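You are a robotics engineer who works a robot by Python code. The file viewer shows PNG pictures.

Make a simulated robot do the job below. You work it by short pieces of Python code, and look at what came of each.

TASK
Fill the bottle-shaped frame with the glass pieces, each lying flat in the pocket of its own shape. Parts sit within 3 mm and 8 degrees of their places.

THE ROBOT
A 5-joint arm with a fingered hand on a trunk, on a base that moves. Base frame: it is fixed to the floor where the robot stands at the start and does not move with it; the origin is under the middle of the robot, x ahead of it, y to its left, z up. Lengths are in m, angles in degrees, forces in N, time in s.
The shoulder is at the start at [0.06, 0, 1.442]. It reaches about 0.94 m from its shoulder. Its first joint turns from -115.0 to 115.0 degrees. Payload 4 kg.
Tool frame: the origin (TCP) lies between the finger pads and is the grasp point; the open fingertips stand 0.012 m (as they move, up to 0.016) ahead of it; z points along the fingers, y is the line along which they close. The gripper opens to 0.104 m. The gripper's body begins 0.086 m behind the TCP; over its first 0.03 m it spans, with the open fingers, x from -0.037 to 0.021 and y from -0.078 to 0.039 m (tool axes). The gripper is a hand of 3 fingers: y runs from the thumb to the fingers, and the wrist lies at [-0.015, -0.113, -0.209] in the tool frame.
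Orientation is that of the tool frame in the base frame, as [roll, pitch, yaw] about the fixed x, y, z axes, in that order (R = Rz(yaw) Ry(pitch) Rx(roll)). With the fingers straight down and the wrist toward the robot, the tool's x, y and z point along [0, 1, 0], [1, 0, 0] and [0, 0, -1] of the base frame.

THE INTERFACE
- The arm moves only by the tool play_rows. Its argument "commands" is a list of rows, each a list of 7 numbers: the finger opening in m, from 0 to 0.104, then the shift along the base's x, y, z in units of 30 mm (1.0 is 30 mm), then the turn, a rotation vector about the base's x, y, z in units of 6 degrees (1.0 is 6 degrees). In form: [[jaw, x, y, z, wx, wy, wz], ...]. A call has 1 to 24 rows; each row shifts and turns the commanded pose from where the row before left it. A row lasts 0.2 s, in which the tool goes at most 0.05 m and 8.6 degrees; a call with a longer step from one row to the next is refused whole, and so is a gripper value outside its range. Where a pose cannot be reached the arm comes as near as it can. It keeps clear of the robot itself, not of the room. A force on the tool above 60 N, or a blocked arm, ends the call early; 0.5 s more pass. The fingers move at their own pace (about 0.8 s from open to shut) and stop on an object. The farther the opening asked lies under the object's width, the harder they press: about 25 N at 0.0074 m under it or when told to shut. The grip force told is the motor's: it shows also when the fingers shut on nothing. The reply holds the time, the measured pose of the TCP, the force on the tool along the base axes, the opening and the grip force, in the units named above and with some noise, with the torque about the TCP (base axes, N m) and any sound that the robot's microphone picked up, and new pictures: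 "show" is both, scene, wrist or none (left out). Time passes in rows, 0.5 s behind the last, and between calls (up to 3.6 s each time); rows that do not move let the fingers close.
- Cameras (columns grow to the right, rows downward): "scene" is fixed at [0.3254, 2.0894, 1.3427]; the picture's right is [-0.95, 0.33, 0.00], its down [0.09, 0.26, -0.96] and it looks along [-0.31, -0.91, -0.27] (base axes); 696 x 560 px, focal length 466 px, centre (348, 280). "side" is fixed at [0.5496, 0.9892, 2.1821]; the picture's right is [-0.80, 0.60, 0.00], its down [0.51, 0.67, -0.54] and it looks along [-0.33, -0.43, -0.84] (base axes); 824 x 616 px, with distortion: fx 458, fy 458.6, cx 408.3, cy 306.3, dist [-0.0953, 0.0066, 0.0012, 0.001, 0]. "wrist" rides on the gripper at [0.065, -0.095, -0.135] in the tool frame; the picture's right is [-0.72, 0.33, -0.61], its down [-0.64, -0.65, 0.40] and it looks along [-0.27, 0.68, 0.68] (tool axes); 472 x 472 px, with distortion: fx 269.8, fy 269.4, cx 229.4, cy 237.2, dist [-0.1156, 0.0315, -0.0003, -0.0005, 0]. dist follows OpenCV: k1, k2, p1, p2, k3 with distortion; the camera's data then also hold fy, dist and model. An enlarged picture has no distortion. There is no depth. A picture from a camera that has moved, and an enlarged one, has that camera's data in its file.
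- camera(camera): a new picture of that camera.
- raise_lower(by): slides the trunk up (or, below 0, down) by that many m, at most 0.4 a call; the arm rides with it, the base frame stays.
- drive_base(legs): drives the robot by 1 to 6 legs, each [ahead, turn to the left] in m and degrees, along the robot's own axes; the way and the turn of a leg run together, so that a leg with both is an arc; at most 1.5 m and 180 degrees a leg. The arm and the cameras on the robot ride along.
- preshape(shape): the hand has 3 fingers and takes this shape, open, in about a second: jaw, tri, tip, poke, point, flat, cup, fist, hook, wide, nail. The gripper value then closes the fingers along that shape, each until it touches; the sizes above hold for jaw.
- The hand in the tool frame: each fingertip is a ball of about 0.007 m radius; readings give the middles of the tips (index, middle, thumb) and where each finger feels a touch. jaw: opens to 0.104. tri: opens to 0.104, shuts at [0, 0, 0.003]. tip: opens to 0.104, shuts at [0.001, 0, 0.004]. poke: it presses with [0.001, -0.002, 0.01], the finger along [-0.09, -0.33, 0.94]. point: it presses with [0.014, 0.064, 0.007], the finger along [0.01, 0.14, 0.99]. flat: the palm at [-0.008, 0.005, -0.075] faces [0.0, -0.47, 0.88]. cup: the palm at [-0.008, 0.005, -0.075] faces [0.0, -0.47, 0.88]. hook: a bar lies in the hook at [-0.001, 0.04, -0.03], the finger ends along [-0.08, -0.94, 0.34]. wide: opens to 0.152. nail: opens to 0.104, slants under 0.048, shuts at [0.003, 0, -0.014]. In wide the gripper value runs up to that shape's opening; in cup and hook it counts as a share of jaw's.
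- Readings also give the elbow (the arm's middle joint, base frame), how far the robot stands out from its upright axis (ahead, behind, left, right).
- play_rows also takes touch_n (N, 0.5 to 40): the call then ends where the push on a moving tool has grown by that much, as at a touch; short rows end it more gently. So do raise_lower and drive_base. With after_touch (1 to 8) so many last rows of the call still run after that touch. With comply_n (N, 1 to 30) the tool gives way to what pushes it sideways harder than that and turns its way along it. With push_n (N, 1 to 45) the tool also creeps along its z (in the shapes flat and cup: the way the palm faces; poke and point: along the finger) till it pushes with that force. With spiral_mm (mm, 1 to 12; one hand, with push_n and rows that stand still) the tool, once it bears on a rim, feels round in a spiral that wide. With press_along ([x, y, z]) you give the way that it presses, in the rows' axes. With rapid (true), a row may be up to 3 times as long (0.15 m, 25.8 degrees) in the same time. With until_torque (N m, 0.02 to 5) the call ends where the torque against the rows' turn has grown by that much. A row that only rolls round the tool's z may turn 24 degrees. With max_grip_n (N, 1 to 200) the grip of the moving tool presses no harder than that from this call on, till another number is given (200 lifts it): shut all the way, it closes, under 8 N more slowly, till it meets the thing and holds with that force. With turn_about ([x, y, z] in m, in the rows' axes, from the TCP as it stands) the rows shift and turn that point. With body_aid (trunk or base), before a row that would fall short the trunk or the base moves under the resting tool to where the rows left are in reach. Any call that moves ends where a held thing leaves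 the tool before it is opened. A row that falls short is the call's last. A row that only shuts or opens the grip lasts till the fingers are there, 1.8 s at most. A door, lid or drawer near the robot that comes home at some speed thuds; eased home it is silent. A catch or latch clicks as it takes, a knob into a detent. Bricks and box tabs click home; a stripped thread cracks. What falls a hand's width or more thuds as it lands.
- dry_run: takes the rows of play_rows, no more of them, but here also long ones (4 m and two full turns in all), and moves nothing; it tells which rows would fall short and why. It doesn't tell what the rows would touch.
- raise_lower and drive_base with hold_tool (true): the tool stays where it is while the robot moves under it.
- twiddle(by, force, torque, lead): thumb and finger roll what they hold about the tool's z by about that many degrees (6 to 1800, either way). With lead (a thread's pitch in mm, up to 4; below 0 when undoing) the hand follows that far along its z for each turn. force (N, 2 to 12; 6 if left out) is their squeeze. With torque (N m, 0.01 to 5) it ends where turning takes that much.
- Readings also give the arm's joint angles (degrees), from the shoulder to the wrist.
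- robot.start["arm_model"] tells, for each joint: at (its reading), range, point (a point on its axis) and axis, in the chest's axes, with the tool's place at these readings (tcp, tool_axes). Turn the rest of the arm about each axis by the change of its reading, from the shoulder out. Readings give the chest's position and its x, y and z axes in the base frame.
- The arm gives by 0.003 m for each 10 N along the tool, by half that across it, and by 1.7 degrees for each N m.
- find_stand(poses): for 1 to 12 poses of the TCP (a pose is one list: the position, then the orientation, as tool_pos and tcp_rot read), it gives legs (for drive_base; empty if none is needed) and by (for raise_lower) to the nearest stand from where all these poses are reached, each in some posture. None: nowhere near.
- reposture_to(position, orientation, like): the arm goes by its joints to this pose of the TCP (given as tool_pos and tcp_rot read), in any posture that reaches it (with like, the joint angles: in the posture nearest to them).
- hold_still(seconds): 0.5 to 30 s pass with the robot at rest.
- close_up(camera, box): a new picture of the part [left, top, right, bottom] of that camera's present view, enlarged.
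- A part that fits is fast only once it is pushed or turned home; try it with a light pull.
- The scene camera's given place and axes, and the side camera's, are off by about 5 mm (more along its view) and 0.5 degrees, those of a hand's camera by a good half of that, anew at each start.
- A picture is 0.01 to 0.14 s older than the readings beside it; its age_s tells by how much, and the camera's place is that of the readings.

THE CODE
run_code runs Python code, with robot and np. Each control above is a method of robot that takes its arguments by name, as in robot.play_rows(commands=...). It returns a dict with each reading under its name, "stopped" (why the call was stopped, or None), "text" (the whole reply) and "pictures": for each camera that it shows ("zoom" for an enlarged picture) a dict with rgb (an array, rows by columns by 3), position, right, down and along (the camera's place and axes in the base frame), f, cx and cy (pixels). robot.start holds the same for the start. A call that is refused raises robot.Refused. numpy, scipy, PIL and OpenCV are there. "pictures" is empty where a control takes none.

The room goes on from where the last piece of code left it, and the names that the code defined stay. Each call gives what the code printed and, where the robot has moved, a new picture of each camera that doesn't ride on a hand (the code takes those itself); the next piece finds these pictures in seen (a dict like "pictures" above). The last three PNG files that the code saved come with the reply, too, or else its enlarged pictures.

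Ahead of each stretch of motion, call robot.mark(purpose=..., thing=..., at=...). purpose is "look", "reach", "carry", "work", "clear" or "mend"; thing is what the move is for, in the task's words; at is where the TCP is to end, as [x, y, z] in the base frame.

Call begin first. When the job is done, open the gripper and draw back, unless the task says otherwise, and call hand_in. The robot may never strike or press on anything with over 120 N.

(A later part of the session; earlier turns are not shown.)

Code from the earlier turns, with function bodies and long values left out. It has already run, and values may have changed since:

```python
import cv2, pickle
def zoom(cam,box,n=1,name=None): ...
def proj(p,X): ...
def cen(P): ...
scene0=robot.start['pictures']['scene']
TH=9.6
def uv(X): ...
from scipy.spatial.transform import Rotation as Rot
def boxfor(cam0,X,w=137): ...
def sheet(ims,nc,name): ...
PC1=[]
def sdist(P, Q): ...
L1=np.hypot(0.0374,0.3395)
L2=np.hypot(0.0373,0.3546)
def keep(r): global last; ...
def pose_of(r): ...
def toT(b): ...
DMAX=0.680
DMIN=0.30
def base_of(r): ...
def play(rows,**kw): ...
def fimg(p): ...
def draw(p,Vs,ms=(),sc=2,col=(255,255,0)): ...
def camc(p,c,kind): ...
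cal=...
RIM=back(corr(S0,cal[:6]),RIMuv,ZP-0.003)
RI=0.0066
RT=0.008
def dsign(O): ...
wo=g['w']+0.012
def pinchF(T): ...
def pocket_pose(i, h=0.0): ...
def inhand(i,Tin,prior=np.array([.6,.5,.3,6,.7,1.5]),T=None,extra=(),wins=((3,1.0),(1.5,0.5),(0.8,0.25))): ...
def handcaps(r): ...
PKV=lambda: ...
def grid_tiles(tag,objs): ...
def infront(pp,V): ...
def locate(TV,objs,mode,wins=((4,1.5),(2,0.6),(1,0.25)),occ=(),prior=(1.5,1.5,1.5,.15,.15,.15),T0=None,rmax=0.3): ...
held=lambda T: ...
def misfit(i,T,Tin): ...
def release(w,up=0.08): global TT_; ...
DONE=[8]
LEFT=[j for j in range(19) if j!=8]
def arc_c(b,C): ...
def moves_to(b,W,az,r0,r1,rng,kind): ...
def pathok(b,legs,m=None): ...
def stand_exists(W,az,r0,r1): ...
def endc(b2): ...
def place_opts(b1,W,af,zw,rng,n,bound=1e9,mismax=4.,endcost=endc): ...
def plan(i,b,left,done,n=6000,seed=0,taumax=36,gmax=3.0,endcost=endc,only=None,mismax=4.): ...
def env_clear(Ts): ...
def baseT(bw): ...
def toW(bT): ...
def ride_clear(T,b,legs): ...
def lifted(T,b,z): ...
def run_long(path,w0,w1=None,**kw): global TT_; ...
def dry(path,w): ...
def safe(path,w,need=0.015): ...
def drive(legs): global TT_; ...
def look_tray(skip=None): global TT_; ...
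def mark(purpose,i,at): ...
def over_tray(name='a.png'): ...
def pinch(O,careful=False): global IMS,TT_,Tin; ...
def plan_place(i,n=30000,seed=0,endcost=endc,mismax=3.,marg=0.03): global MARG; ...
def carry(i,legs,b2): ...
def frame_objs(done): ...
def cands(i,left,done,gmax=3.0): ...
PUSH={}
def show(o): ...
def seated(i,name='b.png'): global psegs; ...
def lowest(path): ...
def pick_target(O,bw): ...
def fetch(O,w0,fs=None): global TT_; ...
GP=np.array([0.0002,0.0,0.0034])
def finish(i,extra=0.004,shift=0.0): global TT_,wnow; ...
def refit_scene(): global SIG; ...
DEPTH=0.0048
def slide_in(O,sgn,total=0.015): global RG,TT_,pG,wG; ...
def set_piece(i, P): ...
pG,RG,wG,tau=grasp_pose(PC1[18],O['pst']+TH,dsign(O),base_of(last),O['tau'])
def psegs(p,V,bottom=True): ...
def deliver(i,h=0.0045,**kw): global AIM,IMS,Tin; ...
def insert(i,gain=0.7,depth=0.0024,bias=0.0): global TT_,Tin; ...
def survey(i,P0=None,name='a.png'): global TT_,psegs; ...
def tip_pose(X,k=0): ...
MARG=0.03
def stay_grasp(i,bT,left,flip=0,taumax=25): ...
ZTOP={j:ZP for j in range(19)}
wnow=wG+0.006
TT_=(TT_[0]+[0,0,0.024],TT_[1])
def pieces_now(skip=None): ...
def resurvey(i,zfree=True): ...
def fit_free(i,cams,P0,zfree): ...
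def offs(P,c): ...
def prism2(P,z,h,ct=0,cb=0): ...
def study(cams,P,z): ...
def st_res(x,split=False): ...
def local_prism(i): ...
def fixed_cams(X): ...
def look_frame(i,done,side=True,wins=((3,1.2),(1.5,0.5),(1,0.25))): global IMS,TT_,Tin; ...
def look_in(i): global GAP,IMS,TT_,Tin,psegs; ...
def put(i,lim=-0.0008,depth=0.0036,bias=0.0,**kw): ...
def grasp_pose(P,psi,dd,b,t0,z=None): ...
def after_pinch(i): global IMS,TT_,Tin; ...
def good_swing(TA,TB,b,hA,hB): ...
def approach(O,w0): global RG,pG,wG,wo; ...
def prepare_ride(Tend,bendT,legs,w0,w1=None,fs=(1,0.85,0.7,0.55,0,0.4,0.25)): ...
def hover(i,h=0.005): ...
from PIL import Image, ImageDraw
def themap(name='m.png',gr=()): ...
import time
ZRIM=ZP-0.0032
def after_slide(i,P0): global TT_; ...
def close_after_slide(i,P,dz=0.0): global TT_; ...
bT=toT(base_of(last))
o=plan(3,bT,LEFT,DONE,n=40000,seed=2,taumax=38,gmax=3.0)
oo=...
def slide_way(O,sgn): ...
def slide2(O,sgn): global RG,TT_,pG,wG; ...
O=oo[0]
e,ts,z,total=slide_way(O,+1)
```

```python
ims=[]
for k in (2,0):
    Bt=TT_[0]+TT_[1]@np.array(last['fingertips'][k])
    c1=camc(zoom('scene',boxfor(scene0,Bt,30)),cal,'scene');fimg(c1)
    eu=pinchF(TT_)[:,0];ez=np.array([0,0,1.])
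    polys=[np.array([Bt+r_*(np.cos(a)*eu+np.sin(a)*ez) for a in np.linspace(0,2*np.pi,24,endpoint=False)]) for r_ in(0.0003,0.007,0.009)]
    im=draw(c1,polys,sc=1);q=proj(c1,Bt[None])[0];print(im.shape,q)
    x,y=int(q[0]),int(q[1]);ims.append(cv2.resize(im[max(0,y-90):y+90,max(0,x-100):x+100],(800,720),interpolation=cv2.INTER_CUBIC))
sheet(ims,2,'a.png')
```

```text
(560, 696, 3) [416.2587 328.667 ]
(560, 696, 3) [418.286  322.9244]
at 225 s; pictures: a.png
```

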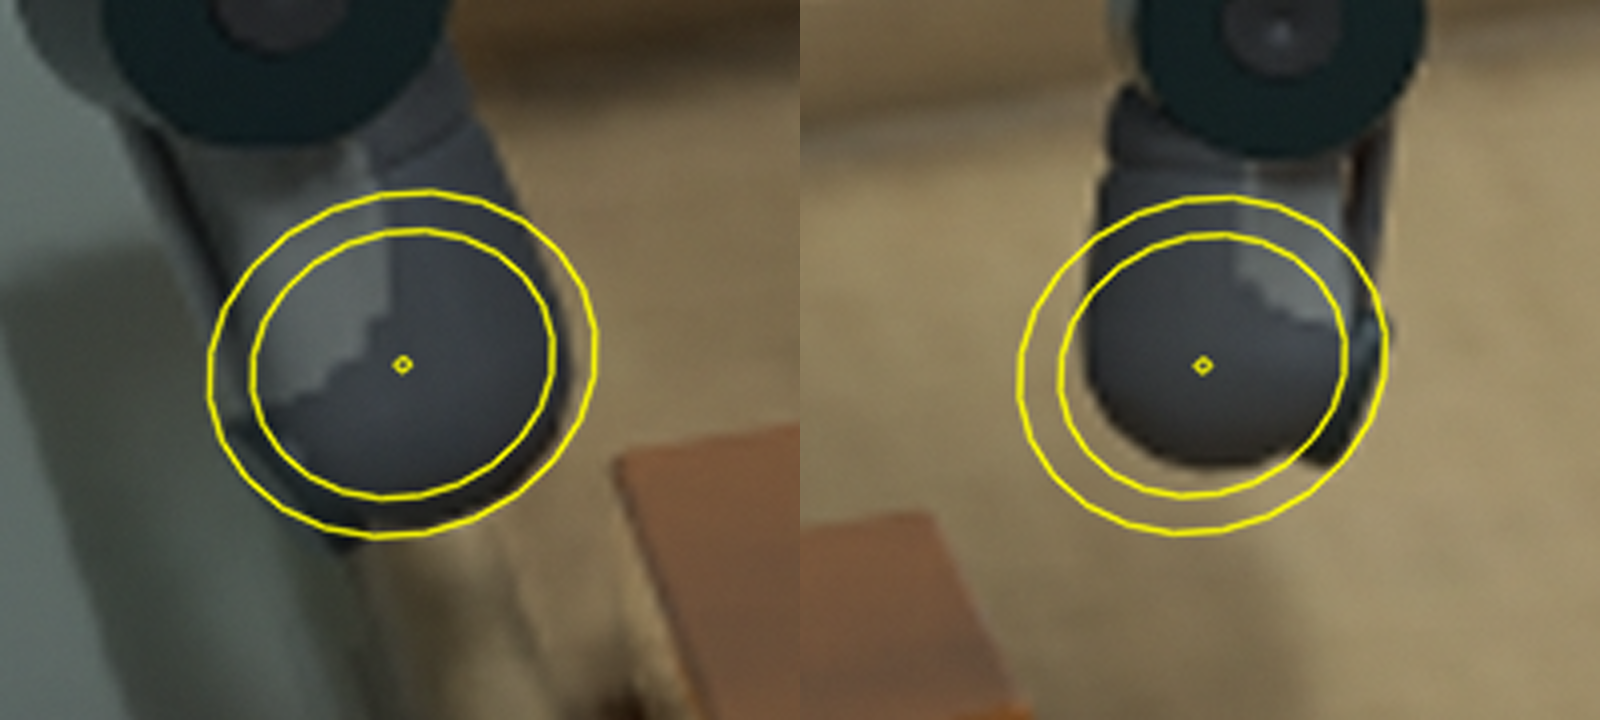

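```python
G0=pG+RG@GP;B0=G0-e*(wo/2+RT);s0=-sdist(RIM,B0[None,:2])[0][0];hf=G0[2]-ZRIM;p00=pG.copy();print(s0,hf)
def at_sh(s,h): return p00+e*(s-s0)+[0,0,h-hf]
q=at_sh(-0.0045,0.0098);d=q-TT_[0];print((d*1e3).round(1))
rows=[[wo,*map(float,d*np.array([0.6,0.6,0.55])/0.03),0,0,0],[wo,*map(float,d*np.array([0.4,0.4,0.45])/0.03),0,0,0]]
r=play(rows,touch_n=3);TT_=(q,RG);TT_,_=look_tray();print(r.get('touch'))
Gn=TT_[0]+TT_[1]@GP;print('h',(Gn[2]-ZRIM)*1e3,'s',-sdist(RIM,(Gn-e*(wo/2+RT))[None,:2])[0][0]*1e3)
Bt=Gn-e*(wo/2+RT);c1=camc(zoom('scene',boxfor(scene0,Bt,30)),cal,'scene');Image.fromarray(c1['rgb']).resize((1044,840)).save('a.png')
```

```text
-0.007252815260904651 0.0019000000000000128
[-1.3 -2.6 -7.1]
t 225.8 [0.4443, 0.5352, 0.8083] [179.8, 9.5, -78.0] F [0.5, 0.3, -0.1] w 0.0641 g 0.1 tips [0.0002, 0.0392, 0.0044] [0.0007, -0.0406, 0.0019] q [-77.4, 70.6, 0.0, 48.7, 0.0, 98.9, 164.6] chest [ -0.112    0.6026 -77.6788   1.0803] 
locate [ 0.48  0.03 -0.57  0.01 -0.03 -0.04] sd [0.2  0.27 0.21 0.07 0.1  0.08] n 183 med 0.10 mad 0.11 out 0.14
   true-aim [0.38 0.03 0.53]
None
h 10.327346531003755 s -4.867664478419679
at 226 s; pictures: scene, side, a.png
```

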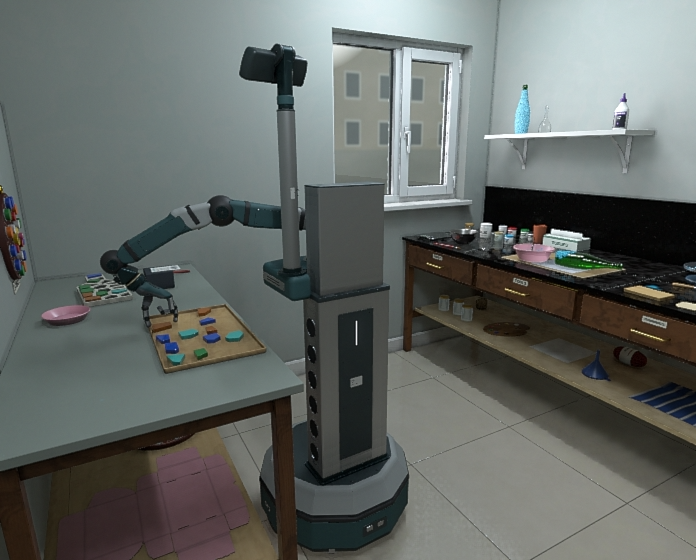

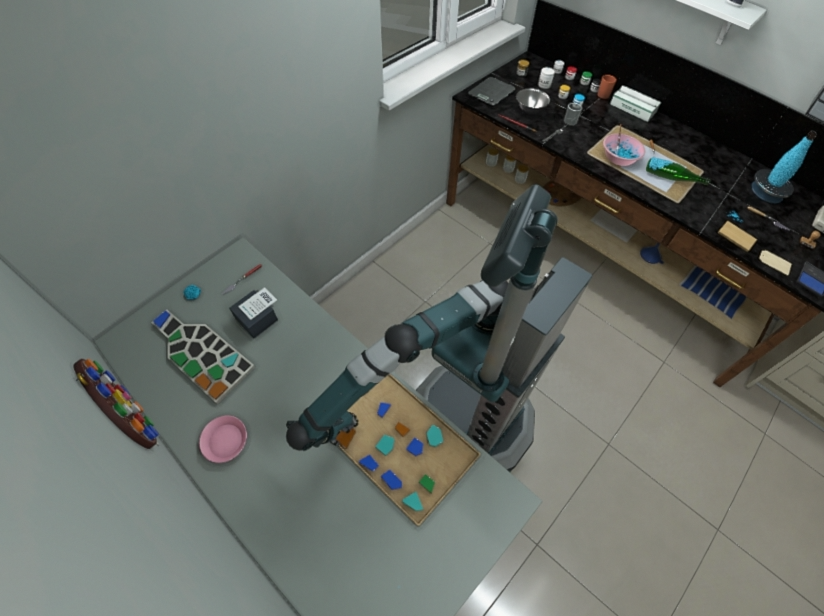

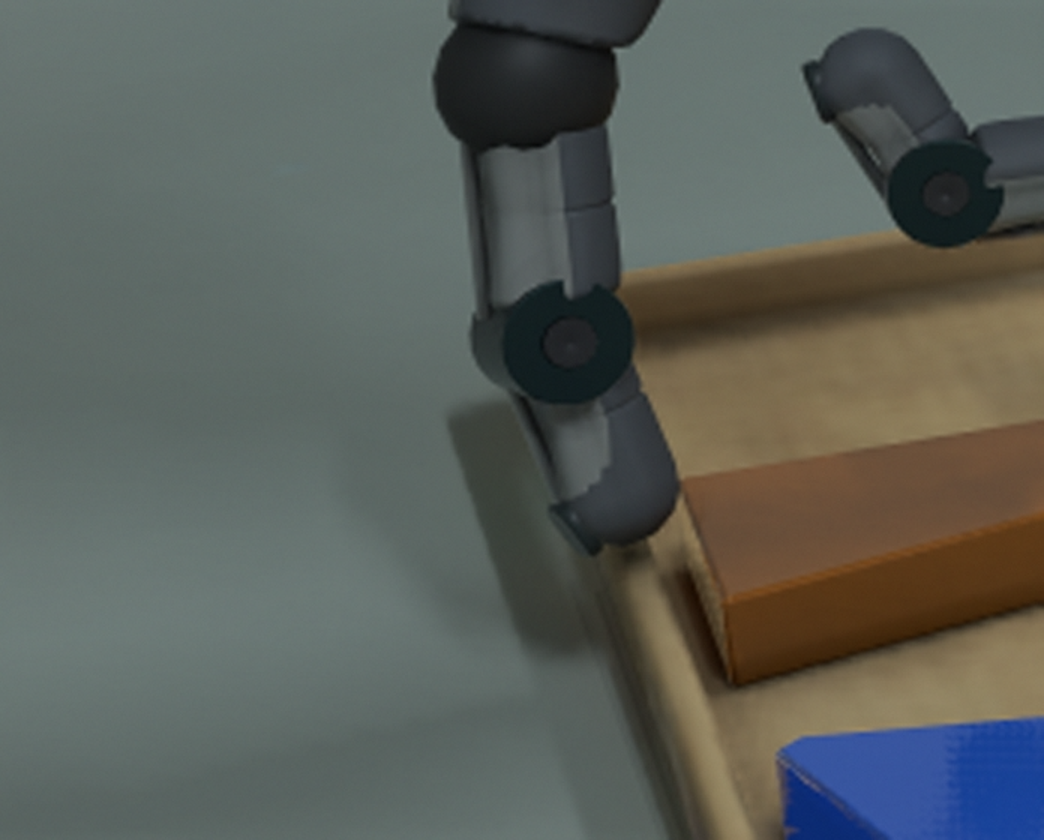

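```python
way=[at_sh(s*1e-3,h*1e-3) for s,h in((-1.5,10.0),(2,9.4),(5.5,9.2),(9,8.6),(12,8.5),(14.5,8.5))];rows=[];p=TT_[0]
for q in way: rows.append([wo,*map(float,(q-p)/0.03),0,0,0]);p=q
print((np.array(rows)[:,1:4]*30).round(1).tolist())
r=play(rows,touch_n=4);TT_=(q,RG) if not r['stopped'] else pose_of(r);print(r.get('touch'))
Gn=TT_[0]+TT_[1]@GP;sn=-sdist(RIM,(Gn-e*(wo/2+RT))[None,:2])[0][0];print('h',(Gn[2]-ZRIM)*1e3,'s',sn*1e3)
P=after_slide(3,(np.r_[cen(PC1[3])+e[:2]*max(0,sn-0.001),ZTOP[3]],np.eye(3)))
```

```text
[[-3.3, -0.7, -0.3], [-3.4, -0.7, -0.6], [-3.4, -0.7, -0.2], [-3.4, -0.7, -0.6], [-2.9, -0.6, -0.1], [-2.4, -0.5, 0.0]]
t 227.5 [0.426, 0.5313, 0.8074] [-179.9, 9.7, -78.2] F [1.5, 0.3, 2.8] w 0.0681 g 0.1 tips [0.0002, 0.0392, 0.0044] [-0.0014, -0.0408, 0.0029] q [-76.9, 66.3, 0.0, 57.7, 0.0, 94.0, 164.2] chest [ -0.112    0.6025 -77.6788   1.0803] 
[None, None, [0.0002, -0.0404, 0.0097]]
h 8.499999999999952 s 14.485435145408676
locate [ 0.32  0.45 -0.46 -0.01  0.   -0.01] sd [0.19 0.27 0.18 0.07 0.11 0.09] n 136 med 0.07 mad 0.09 out 0.01
   true-aim [ 0.52 -0.12  0.29]
piece [-3.25 -0.61 -0.2   0.27 -0.09  0.37] sd [0.15 0.13 0.1  0.26 0.27 0.35] n [60, 38, 60] med -0.06 mad 0.09 out 0.01
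hand-aim [-20.76  -4.65   6.89] moved [-10.15  -1.51] turned 0.4
at 227 s; pictures: scene, side, c.png
```

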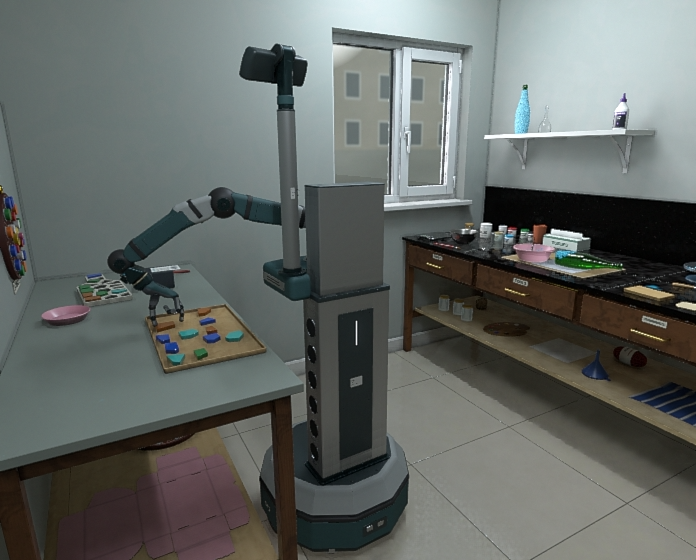

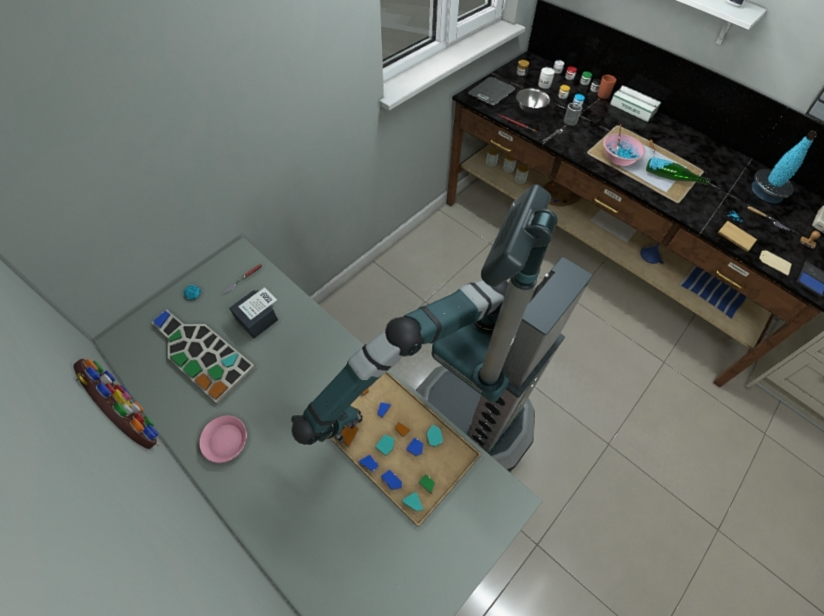

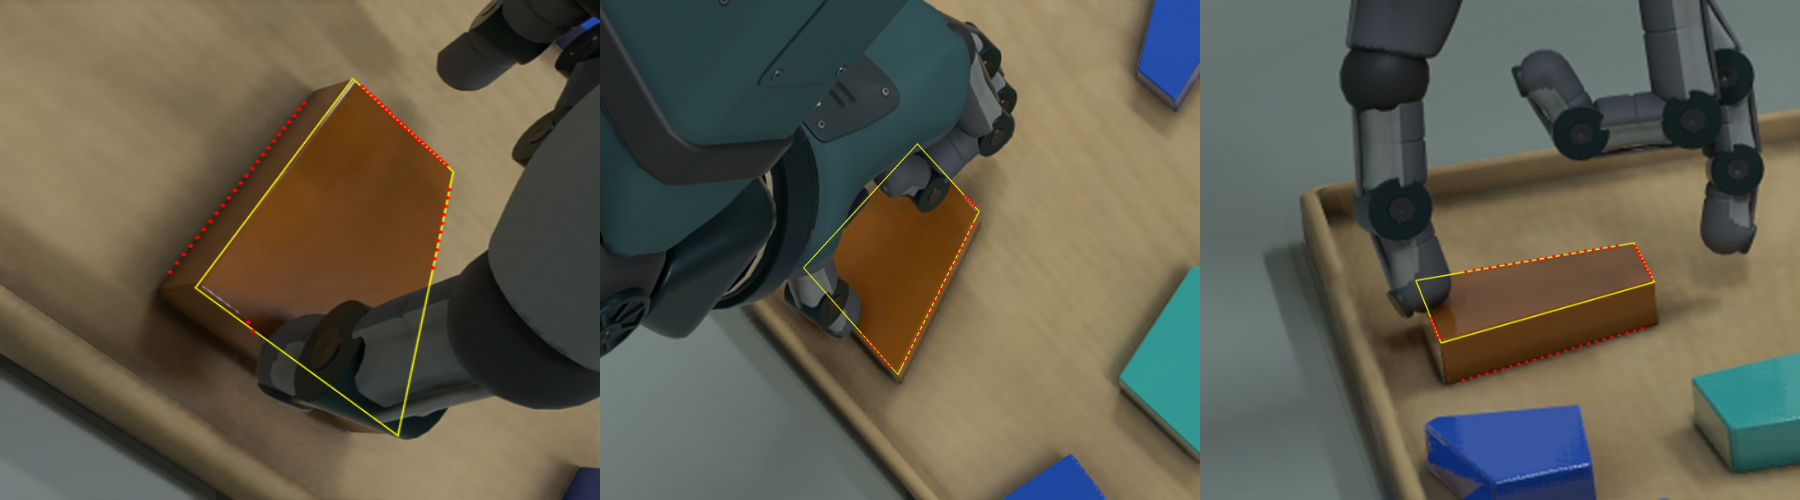

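```python
way=[at_sh(s*1e-3,h*1e-3) for s,h in((16.5,8.5),(18.7,8.6),(19.2,11.2),(14,11.2),(10.8,7.8),(10.2,4.5),(10.2,2.0))];rows=[];p=at_sh(0.0145,0.0085)
for q in way: rows.append([wo,*map(float,(q-p)/0.03),0,0,0]);p=q
r=play(rows,touch_n=5);TT_=(q,RG) if not r['stopped'] else pose_of(r);print(r.get('touch'))
pG=q
P=after_slide(3,(np.r_[cen(PC1[3])+e[:2]*0.014,ZTOP[3]],np.eye(3)))
```

```text
t 229.2 [0.4299, 0.5315, 0.7997] [179.7, 9.7, -78.2] F [0.0, -0.1, 0.9] w 0.0646 g 0.1 tips [0.0002, 0.0392, 0.0044] [0.0011, -0.0411, 0.0029] q [-77.0, 68.1, 0.0, 55.3, 0.0, 94.8, 164.2] chest [ -0.1119   0.6025 -77.6788   1.0803] 
None
locate [ 0.55  0.25 -0.59  0.02 -0.01  0.01] sd [0.19 0.27 0.18 0.07 0.11 0.09] n 124 med 0.07 mad 0.08 out 0.00
   true-aim [ 0.13 -0.17 -0.59]
piece [ 0.12 -0.63 -0.19  0.28  0.    0.34] sd [0.17 0.12 0.1  0.25 0.26 0.39] n [61, 39, 54] med -0.05 mad 0.08 out 0.01
hand-aim [ 0.13 -0.17 -0.59] moved [-13.95  -2.28] turned 0.3
at 229 s; pictures: scene, side, c.png
```

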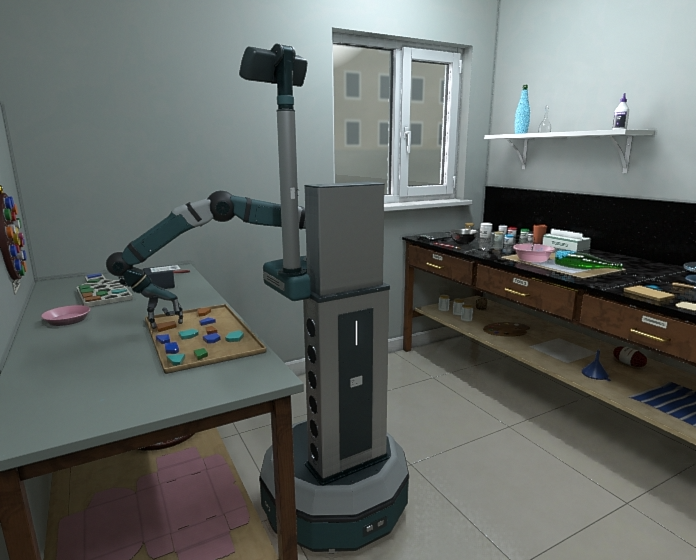

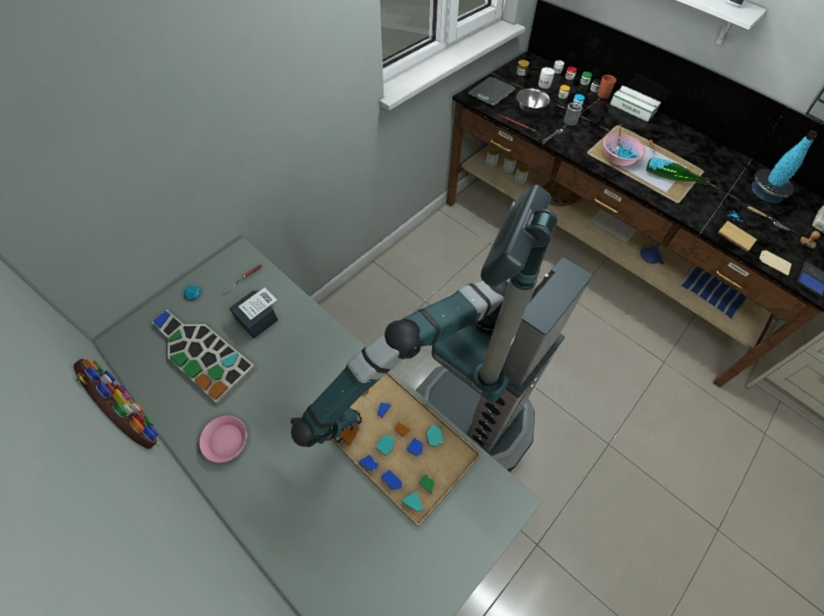

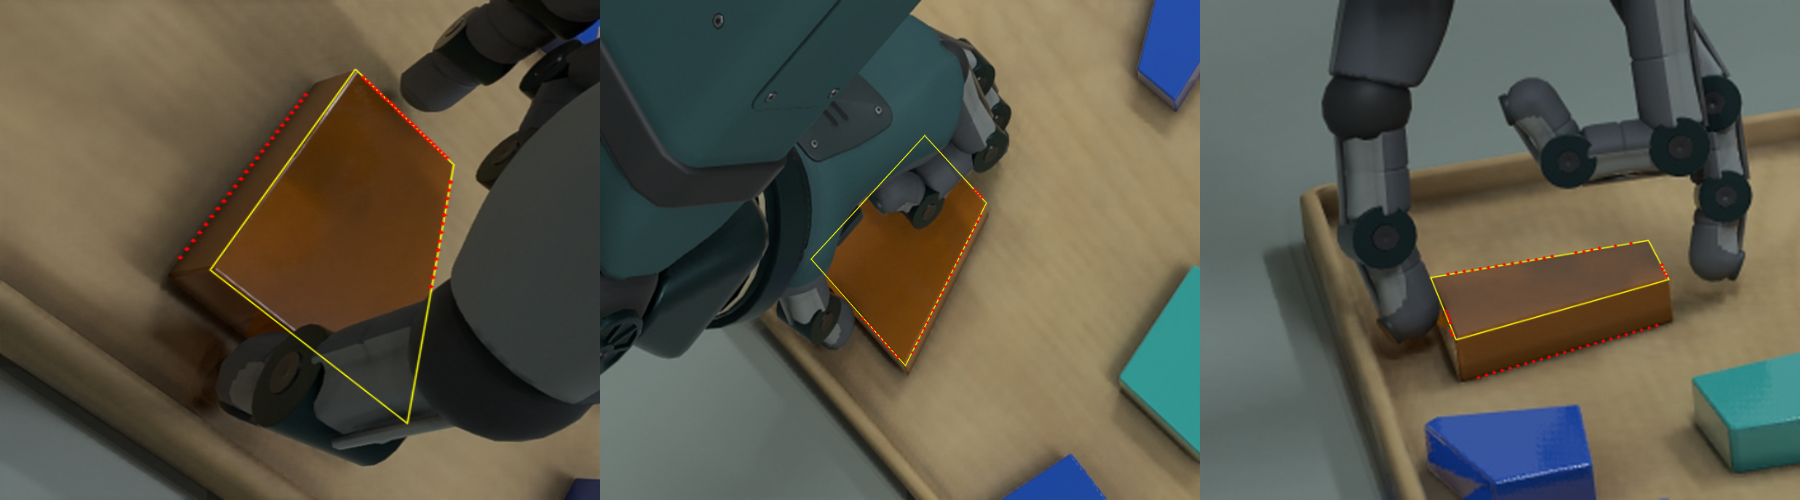

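```python
close_after_slide(3,P,0.0)
print(last['width'],wG)
```

```text
piece will move [-3.2 -0.7] line off centre 0.9 w 57.8
t 230.7 [0.43, 0.5314, 0.8] [179.8, 9.7, -78.2] F [0.1, -0.1, -0.4] w 0.0532 g 7.6 tips [-0.0004, 0.0325, 0.004] [-0.0001, -0.0343, 0.0025] q [-77.0, 68.1, 0.0, 55.4, 0.0, 94.7, 164.2] chest [ -0.1119   0.6025 -77.6788   1.0803] 
   touch [[0.0006, 0.0291, 0.0043], None, [-0.0002, -0.0304, 0.0029]]
locate [ 0.56  0.25 -0.53  0.02 -0.    0.01] sd [0.19 0.27 0.18 0.07 0.11 0.09] n 124 med 0.07 mad 0.08 out 0.00
   true-aim [ 0.11 -0.07  0.34]
piece [-0.35 -0.2  -0.18  0.33  0.   -0.34] sd [0.17 0.11 0.1  0.28 0.27 0.38] n [48, 37, 49] med -0.05 mad 0.06 out 0.03
   pinch height over underside 10.7
0.0532 0.05785806949893938
at 231 s; pictures: scene, side, c.png
```

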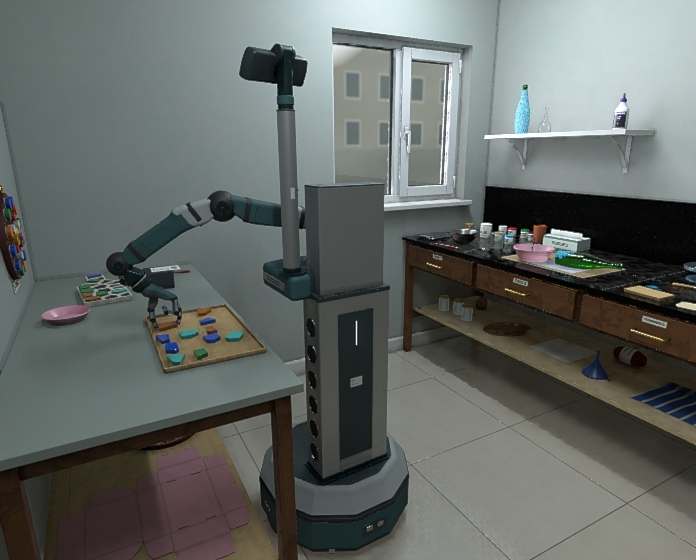

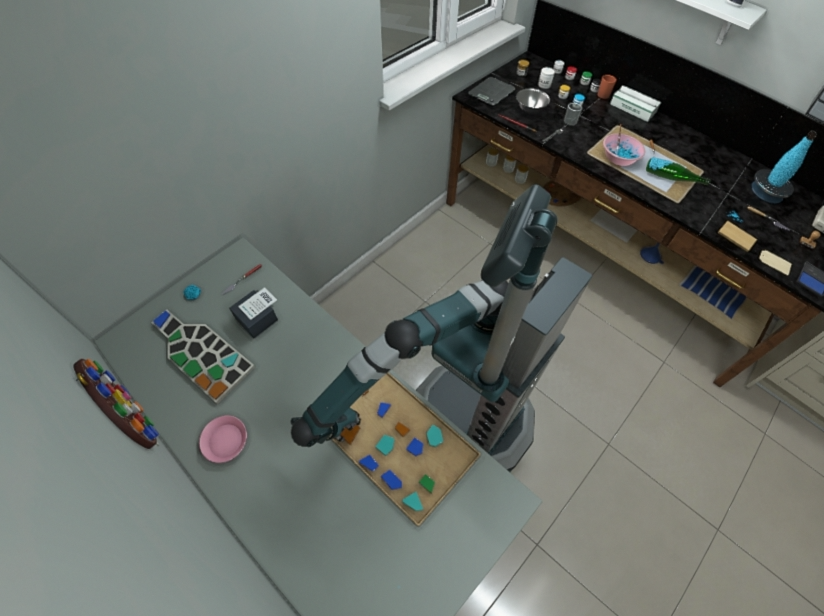

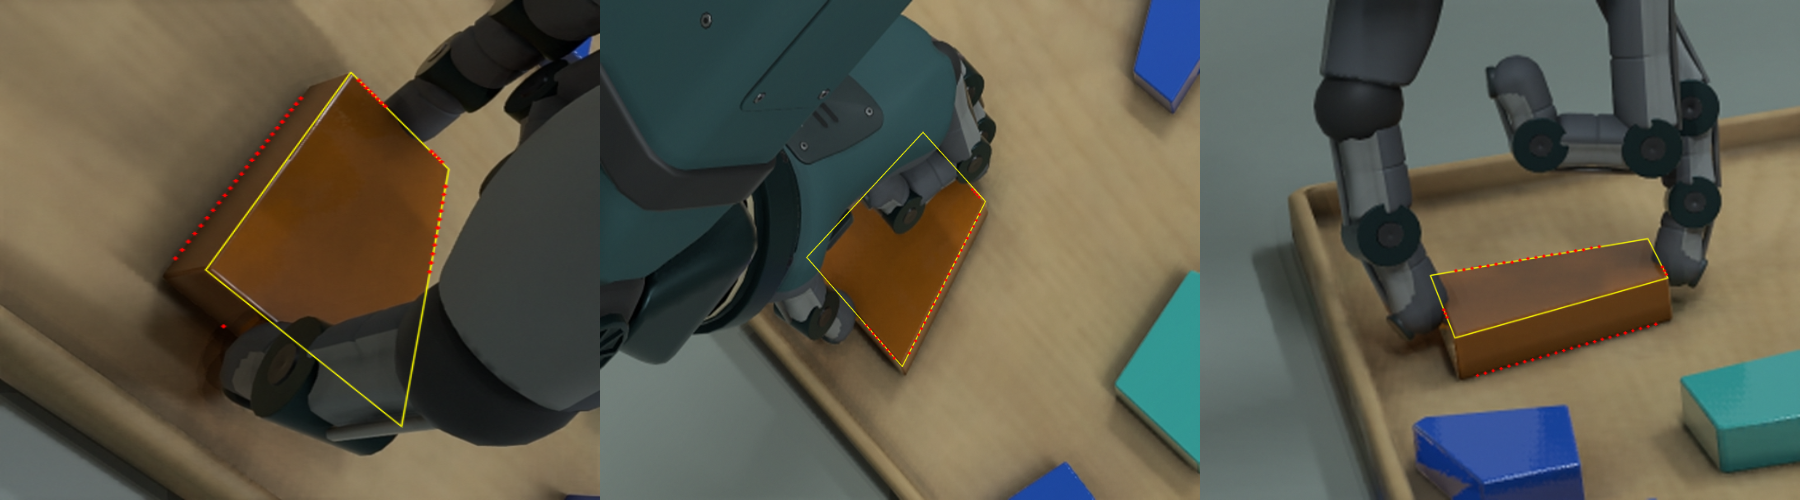

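```python
g_,low=deliver(3,mismax=4.)
```

```text
place plan cost 5.3 az -4.7 rho 0.67 mis 2.0 [[0.76, -12.652]] [ -0.058  -0.144 -99.93 ] clear 0.030
ride f 0.85 z 0.878 box 0.10 wall 0.10
   q min [-90.  57.  48.  41.   9.] max [-77.  68.  59.  97. 164.] box 0.381 wall 0.162 every row is in reach
t 236.0 [0.6246, 0.7174, 0.8792] [-169.8, -4.2, 93.5] F [-0.1, -0.3, -1.8] w 0.0531 g 7.8 tips [-0.0004, 0.0325, 0.004] [-0.0001, -0.0343, 0.0025] q [-89.6, 63.7, 0.0, 47.7, 0.0, 41.4, 9.3] chest [ -0.1119   0.6025 -77.6788   1.0803] 
t 240.3 [0.7076, -0.2018, 0.8793] [-169.8, -4.1, 81.1] F [-0.7, -0.3, -1.1] w 0.0531 g 7.9 tips [-0.0004, 0.0325, 0.004] [-0.0001, -0.0343, 0.0025] q [-89.6, 63.8, 0.0, 47.4, 0.0, 41.6, 8.9] chest [ -0.0344  -0.1489 -90.6131   1.0817] 
   landed [  -0.059   -0.141 -100.213] error [-1.  3.] -0.3 clear 0.033
locate [-0.36  0.46  0.04 -0.11  0.01 -0.02] sd [0.25 0.21 0.33 0.12 0.14 0.06] n 325 med -0.05 mad 0.07 out 0.00
   true-aim [-0.32 -0.18  0.08] [-0.12 -0.01 -0.09]
piece [ 0.1   0.05 -0.51 -0.46 -0.13  0.43] sd [0.19 0.16 0.23 0.41 0.42 0.45] n [53, 51, 6] med 0.03 mad 0.08 out 0.03
   off [-41.6  -34.08  65.61] rot [ 12.78  11.41 -26.78] gaps [-58.91 -12.68  43.79  13.24] low 57.5
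tilt -1.7 [-94.  71.  46.  24. -18.]
   q min [-94.  63.  46.  24. -18.] max [-90.  71.  48.  42.   9.] box 0.078 wall 0.100 every row is in reach
t 242.7 [0.7479, -0.1639, 0.8188] [179.6, 11.2, 107.4] F [0.3, 0.4, -0.4] w 0.0529 g 7.7 tips [-0.0004, 0.0325, 0.004] [-0.0001, -0.0343, 0.0025] q [-93.7, 71.5, 0.0, 45.3, 0.0, 24.4, -18.1] chest [ -0.0343  -0.1485 -90.6016   1.0817] 
   read-aim [ 1.4  -0.68  0.89] [ 0.08 -0.23 -0.04]
locate [-0.35 -0.03 -0.73 -0.03 -0.02 -0.04] sd [0.19 0.09 0.27 0.11 0.12 0.08] n 379 med -0.04 mad 0.08 out 0.08
   true-aim [ 0.8  -0.26  0.07] [ 0.04 -0.19 -0.12]
piece [ 0.11  0.14 -0.07  0.38 -0.04 -0.13] sd [0.12 0.14 0.12 0.29 0.31 0.33] n [53, 56, 51] med -0.03 mad 0.05 out 0.00
   off [ 0.91 -0.07  4.48] rot [-1.21 -0.62 -0.25] gaps [1.69 0.33 0.01 1.18] low 4.0
at 243 s; pictures: scene, side, a.png
```

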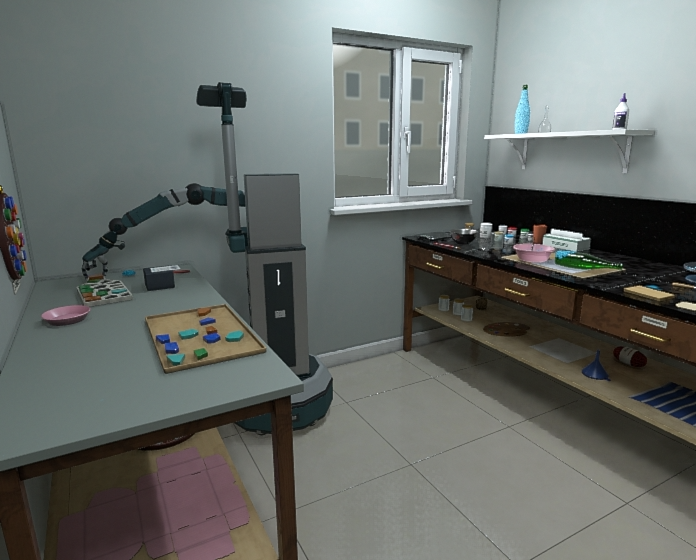

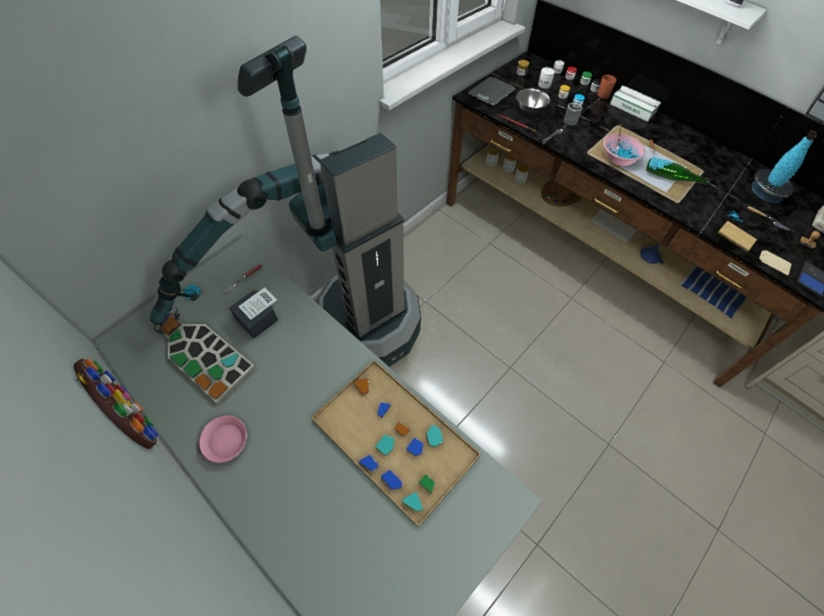

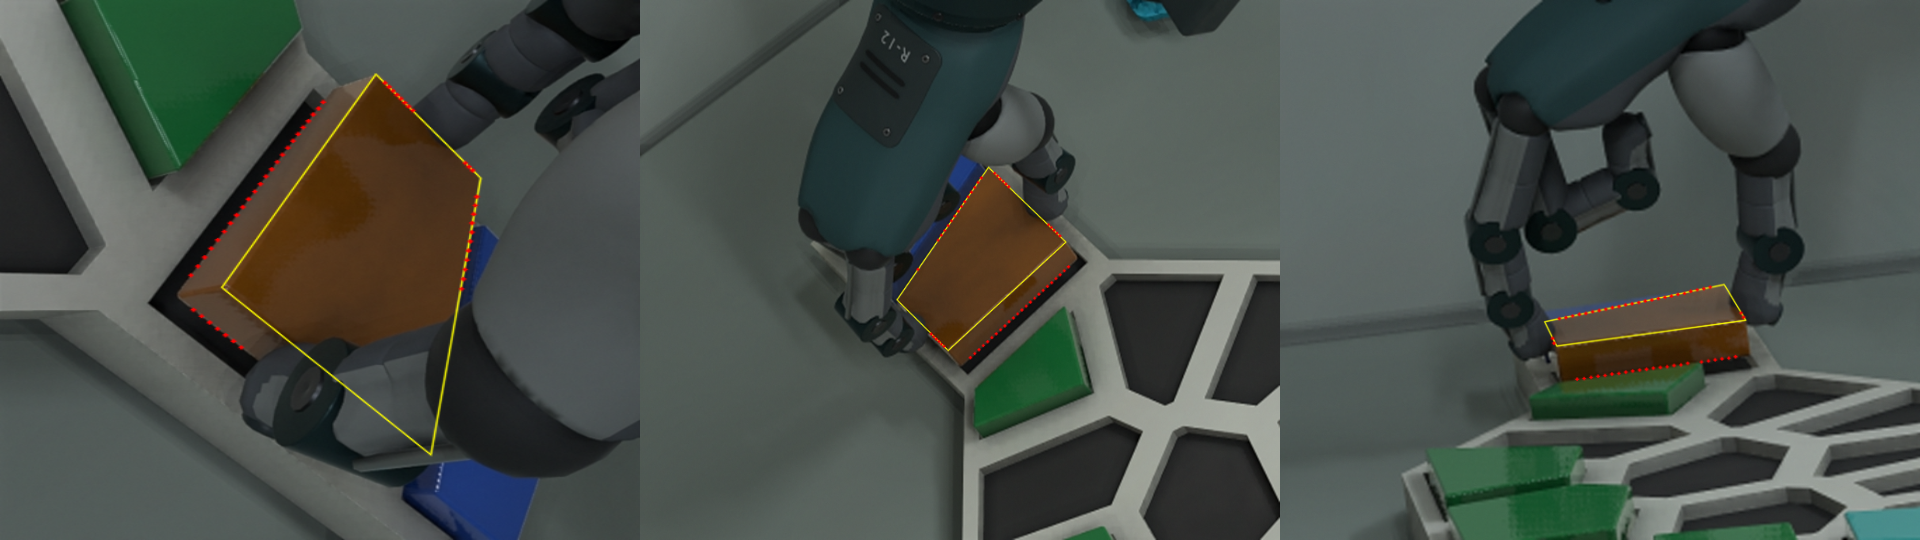

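```python
put(3,depth=0.0034)
```

```text
insert [-0.67 -0.01 -7.84] [-0.  0.  0.] tilt -1.4
t 244.1 [0.7462, -0.163, 0.8112] [179.6, 11.3, 107.3] F [1.1, -0.6, 0.6] w 0.0533 g 7.8 tips [-0.0001, 0.0335, 0.0042] [-0.0001, -0.0343, 0.0025] q [-93.7, 71.8, 0.0, 46.1, 0.0, 23.2, -18.0] chest [ -0.0344  -0.1485 -90.6016   1.0817] 
locate [-0.5  -0.76 -0.77  0.04 -0.01 -0.01] sd [0.21 0.09 0.35 0.12 0.12 0.08] n 329 med -0.04 mad 0.06 out 0.07
piece [ 0.16  0.06  0.05 -0.39  0.04  0.  ] sd [0.14 0.21 0.19 0.6  0.39 0.38] n [24, 32, 29] med -0.00 mad 0.05 out 0.00
   off [-0.71 -0.03 -3.27] rot [-1.57 -0.8  -0.28] gaps [0.13 1.23 1.55 0.7 ] low -4.0
highest corner -2.4 gap 0.13
t 246.4 [0.7445, -0.1625, 0.8792] [179.6, 11.1, 107.4] F [0.7, 0.2, 0.7] w 0.0643 g 0.0 tips [0.0001, 0.0376, 0.0039] [-0.0002, -0.039, 0.003] q [-93.7, 64.9, 0.0, 48.1, 0.0, 28.2, -18.1] chest [ -0.0344  -0.1485 -90.6016   1.0817] 
seated? shift [-1.   0.7  0.4] tilt [-0.7 -0.5  0.1] [59, 33]
at 246 s; pictures: scene, side, a.png, b.png
```

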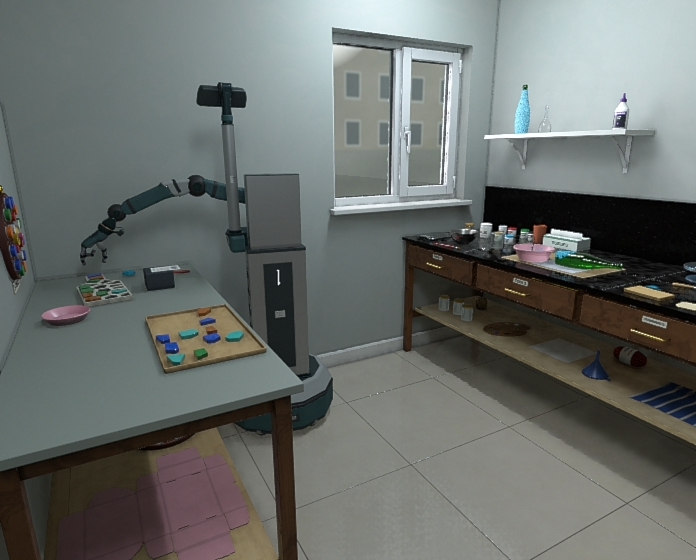

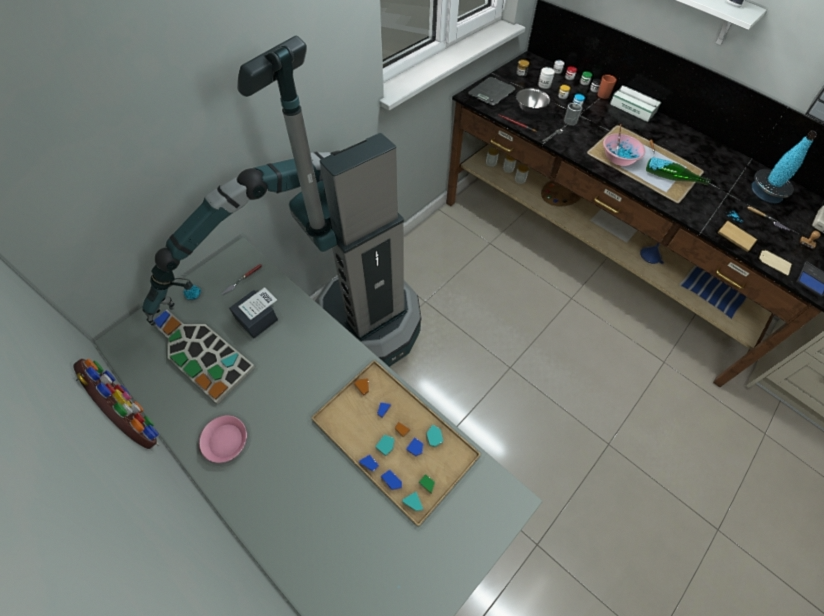

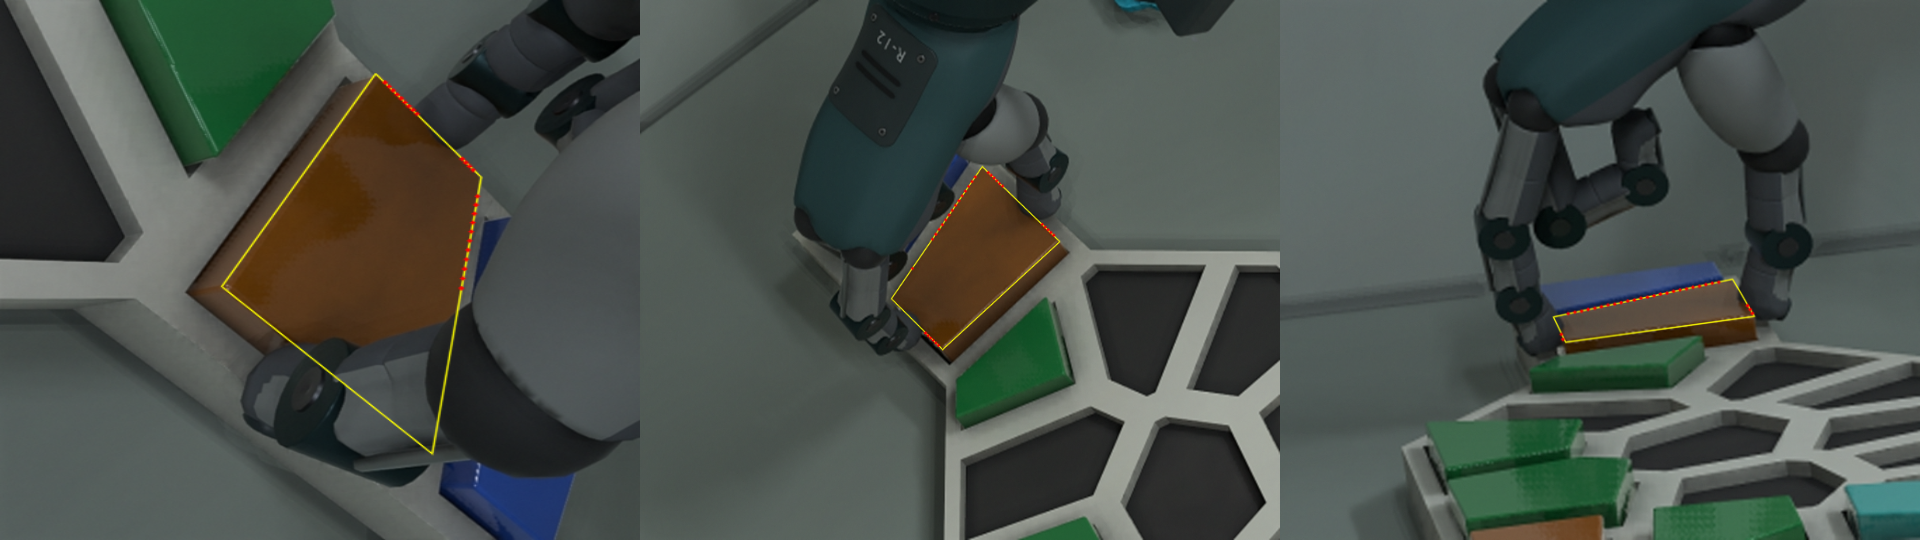

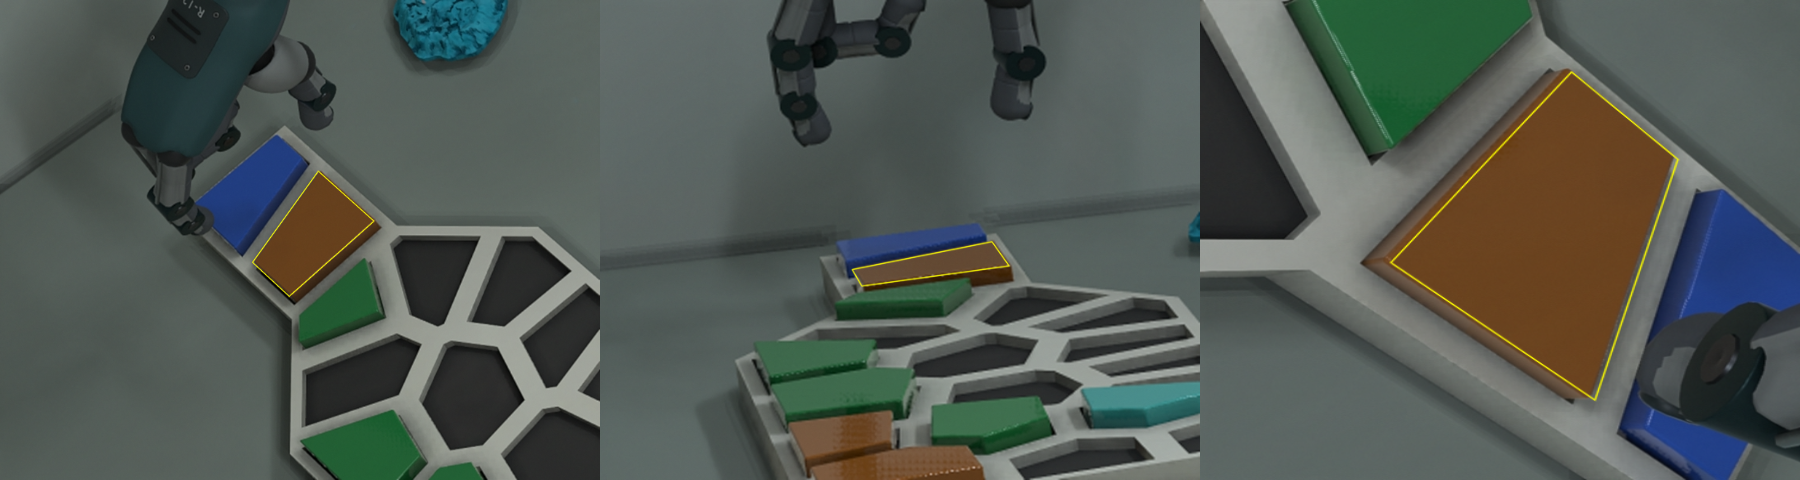

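```python
bT=toT(base_of(last));OP={}
for i in (1,16,7,10,0):
    t0=time.time();o=plan(i,bT,LEFT,DONE,n=25000,seed=1,taumax=38,gmax=4.0);OP[i]=o;print('piece',i,len(o),round(time.time()-t0))
    for x in o[:3]: show(x)
```

```text
piece 1 5 12
p1 cost 25.7 g 1.0(a17 off1 vm10 cl14) tau 28 flip 0 psf -39 az -77/-7 rho 0.66/0.65 mis 0.0 [[-0.96, 23.27], [-0.88, -97.95]] [   0.37    1.44 -174.88] [[0.53, 54.94], [1.29, 56.28]] [ -0.09  -0.07 -63.66]
      room index/thumb [18.4 15.2]
p1 cost 26.0 g 0.9(a15 off2 vm6 cl11) tau 28 flip 0 psf -45 az -82/-13 rho 0.66/0.66 mis 0.0 [[-1.0, 21.37], [-0.9, -104.62]] [   0.45    1.44 -183.46] [[0.91, 90.77], [0.9, 15.7]] [ -0.08   0.01 -76.99]
      room index/thumb [14.8 11.6]
p1 cost 27.3 g 1.2(a15 off1 vm5 cl11) tau 30 flip 0 psf -45 az -81/-12 rho 0.65/0.63 mis 0.0 [[-1.02, 21.13], [-0.87, -105.12]] [   0.43    1.44 -184.19] [[0.96, 90.83], [0.91, 25.31]] [ -0.07  -0.01 -68.05]
      room index/thumb [13.8 12.7]
piece 16 42 22
p16 cost 10.6 g 0.2(a2 off0 vm14 cl11) tau 4 flip 0 psf -8 az -28/-2 rho 0.32/0.63 mis 0.0 [[-1.05, 21.32]] [ -0.07   0.9  -78.88] [[0.99, -19.16]] [ -0.04  -0.08 -98.05]
      room index/thumb [ 0.3 50. ]
p16 cost 10.7 g 0.2(a2 off0 vm14 cl11) tau 1 flip 0 psf -8 az -33/-7 rho 0.36/0.61 mis 0.0 [[-1.1, 21.84]] [ -0.07   0.95 -78.37] [[0.97, -16.84]] [ -0.02  -0.01 -95.21]
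      room index/thumb [ 0.3 50. ]
p16 cost 10.7 g 0.2(a2 off0 vm14 cl11) tau 6 flip 0 psf -8 az -26/0 rho 0.32/0.62 mis 0.0 [[-1.03, 22.24]] [ -0.08   0.88 -77.96] [[1.0, -19.17]] [ -0.03  -0.11 -97.12]
      room index/thumb [ 0.3 50. ]
piece 7 3 9
p7 cost 33.0 g 0.8(a10 off2 vm6 cl35) tau -1 flip 0 psf -15 az -92/-16 rho 0.64/0.63 mis 0.0 [[0.0, 24.89], [-1.26, -29.0], [-0.69, -97.2], [0.0, 108.27]] [  0.48   1.38 -93.24] [[-0.31, -77.86], [1.05, 44.47], [1.01, 89.46]] [ -0.08   0.16 -37.16]
      room index/thumb [ 0.3 19.6]
p7 cost 33.5 g 1.2(a17 off2 vm10 cl38) tau 24 flip 0 psf -21 az -68/7 rho 0.65/0.57 mis 2.0 [[-1.15, 27.99], [-0.48, -105.35], [0.0, 128.92]] [  0.1    1.34 -48.63] [[0.0, -94.63], [0.55, 40.82], [1.03, 40.36]] [ -0.05  -0.12 -62.08]
      room index/thumb [ 0.3 16.4]
p7 cost 36.5 g 1.4(a19 off1 vm10 cl26) tau -16 flip 0 psf 12 az -84/-9 rho 0.65/0.65 mis 0.2 [[-0.97, 25.92], [-0.88, -111.62], [0.0, 102.71]] [  0.38   1.39 -83.19] [[-0.81, -55.1], [1.24, 5.84], [1.32, 94.41]] [ -0.13   0.08 -38.05]
      room index/thumb [ 0.2 39.5]
piece 10 81 17
p10 cost 11.9 g 0.2(a2 off1 vm13 cl15) tau -7 flip 1 psf 7 az -0/-2 rho 0.56/0.55 mis 0.0 [[-0.85, 18.88]] [ -0.05   0.7  -81.32] [[0.6, -9.19]] [ -0.     0.11 -90.51]
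      room index/thumb [ 0.2 19. ]
p10 cost 11.9 g 0.2(a2 off1 vm13 cl15) tau -7 flip 1 psf 7 az -1/-2 rho 0.56/0.55 mis 0.0 [[-0.85, 18.72]] [ -0.05   0.7  -81.48] [[0.6, -8.9]] [ -0.     0.11 -90.39]
      room index/thumb [ 0.2 19. ]
p10 cost 12.0 g 0.3(a6 off0 vm11 cl13) tau 7 flip 1 psf 4 az 14/13 rho 0.59/0.58 mis 0.0 [[-0.74, 21.23]] [ -0.06   0.6  -78.98] [[0.68, -12.59]] [ -0.01  -0.08 -91.57]
      room index/thumb [ 0.2 19.5]
piece 0 29 10
p0 cost 17.6 g 1.7(a11 off6 vm6 cl9) tau -29 flip 0 psf 32 az 30/-0 rho 0.60/0.53 mis 0.0 [[-0.59, 39.64]] [ -0.16   0.43 -60.56] [[0.6, -29.02]] [ -0.    -0.14 -89.58]
      room index/thumb [12.6 39.6]
p0 cost 17.7 g 1.7(a11 off6 vm6 cl9) tau -28 flip 0 psf 32 az 30/-0 rho 0.66/0.54 mis 0.0 [[-0.58, 52.02]] [ -0.21   0.4  -48.18] [[0.59, -42.24]] [ -0.01  -0.14 -90.41]
      room index/thumb [12.6 39.6]
p0 cost 17.8 g 1.7(a11 off6 vm6 cl9) tau -29 flip 0 psf 32 az 30/-0 rho 0.64/0.55 mis 0.0 [[-0.59, 47.38]] [ -0.19   0.41 -52.82] [[0.59, -39.54]] [ -0.02  -0.14 -92.36]
      room index/thumb [12.6 39.6]
at 246 s; pictures: none, as the robot has not moved
```

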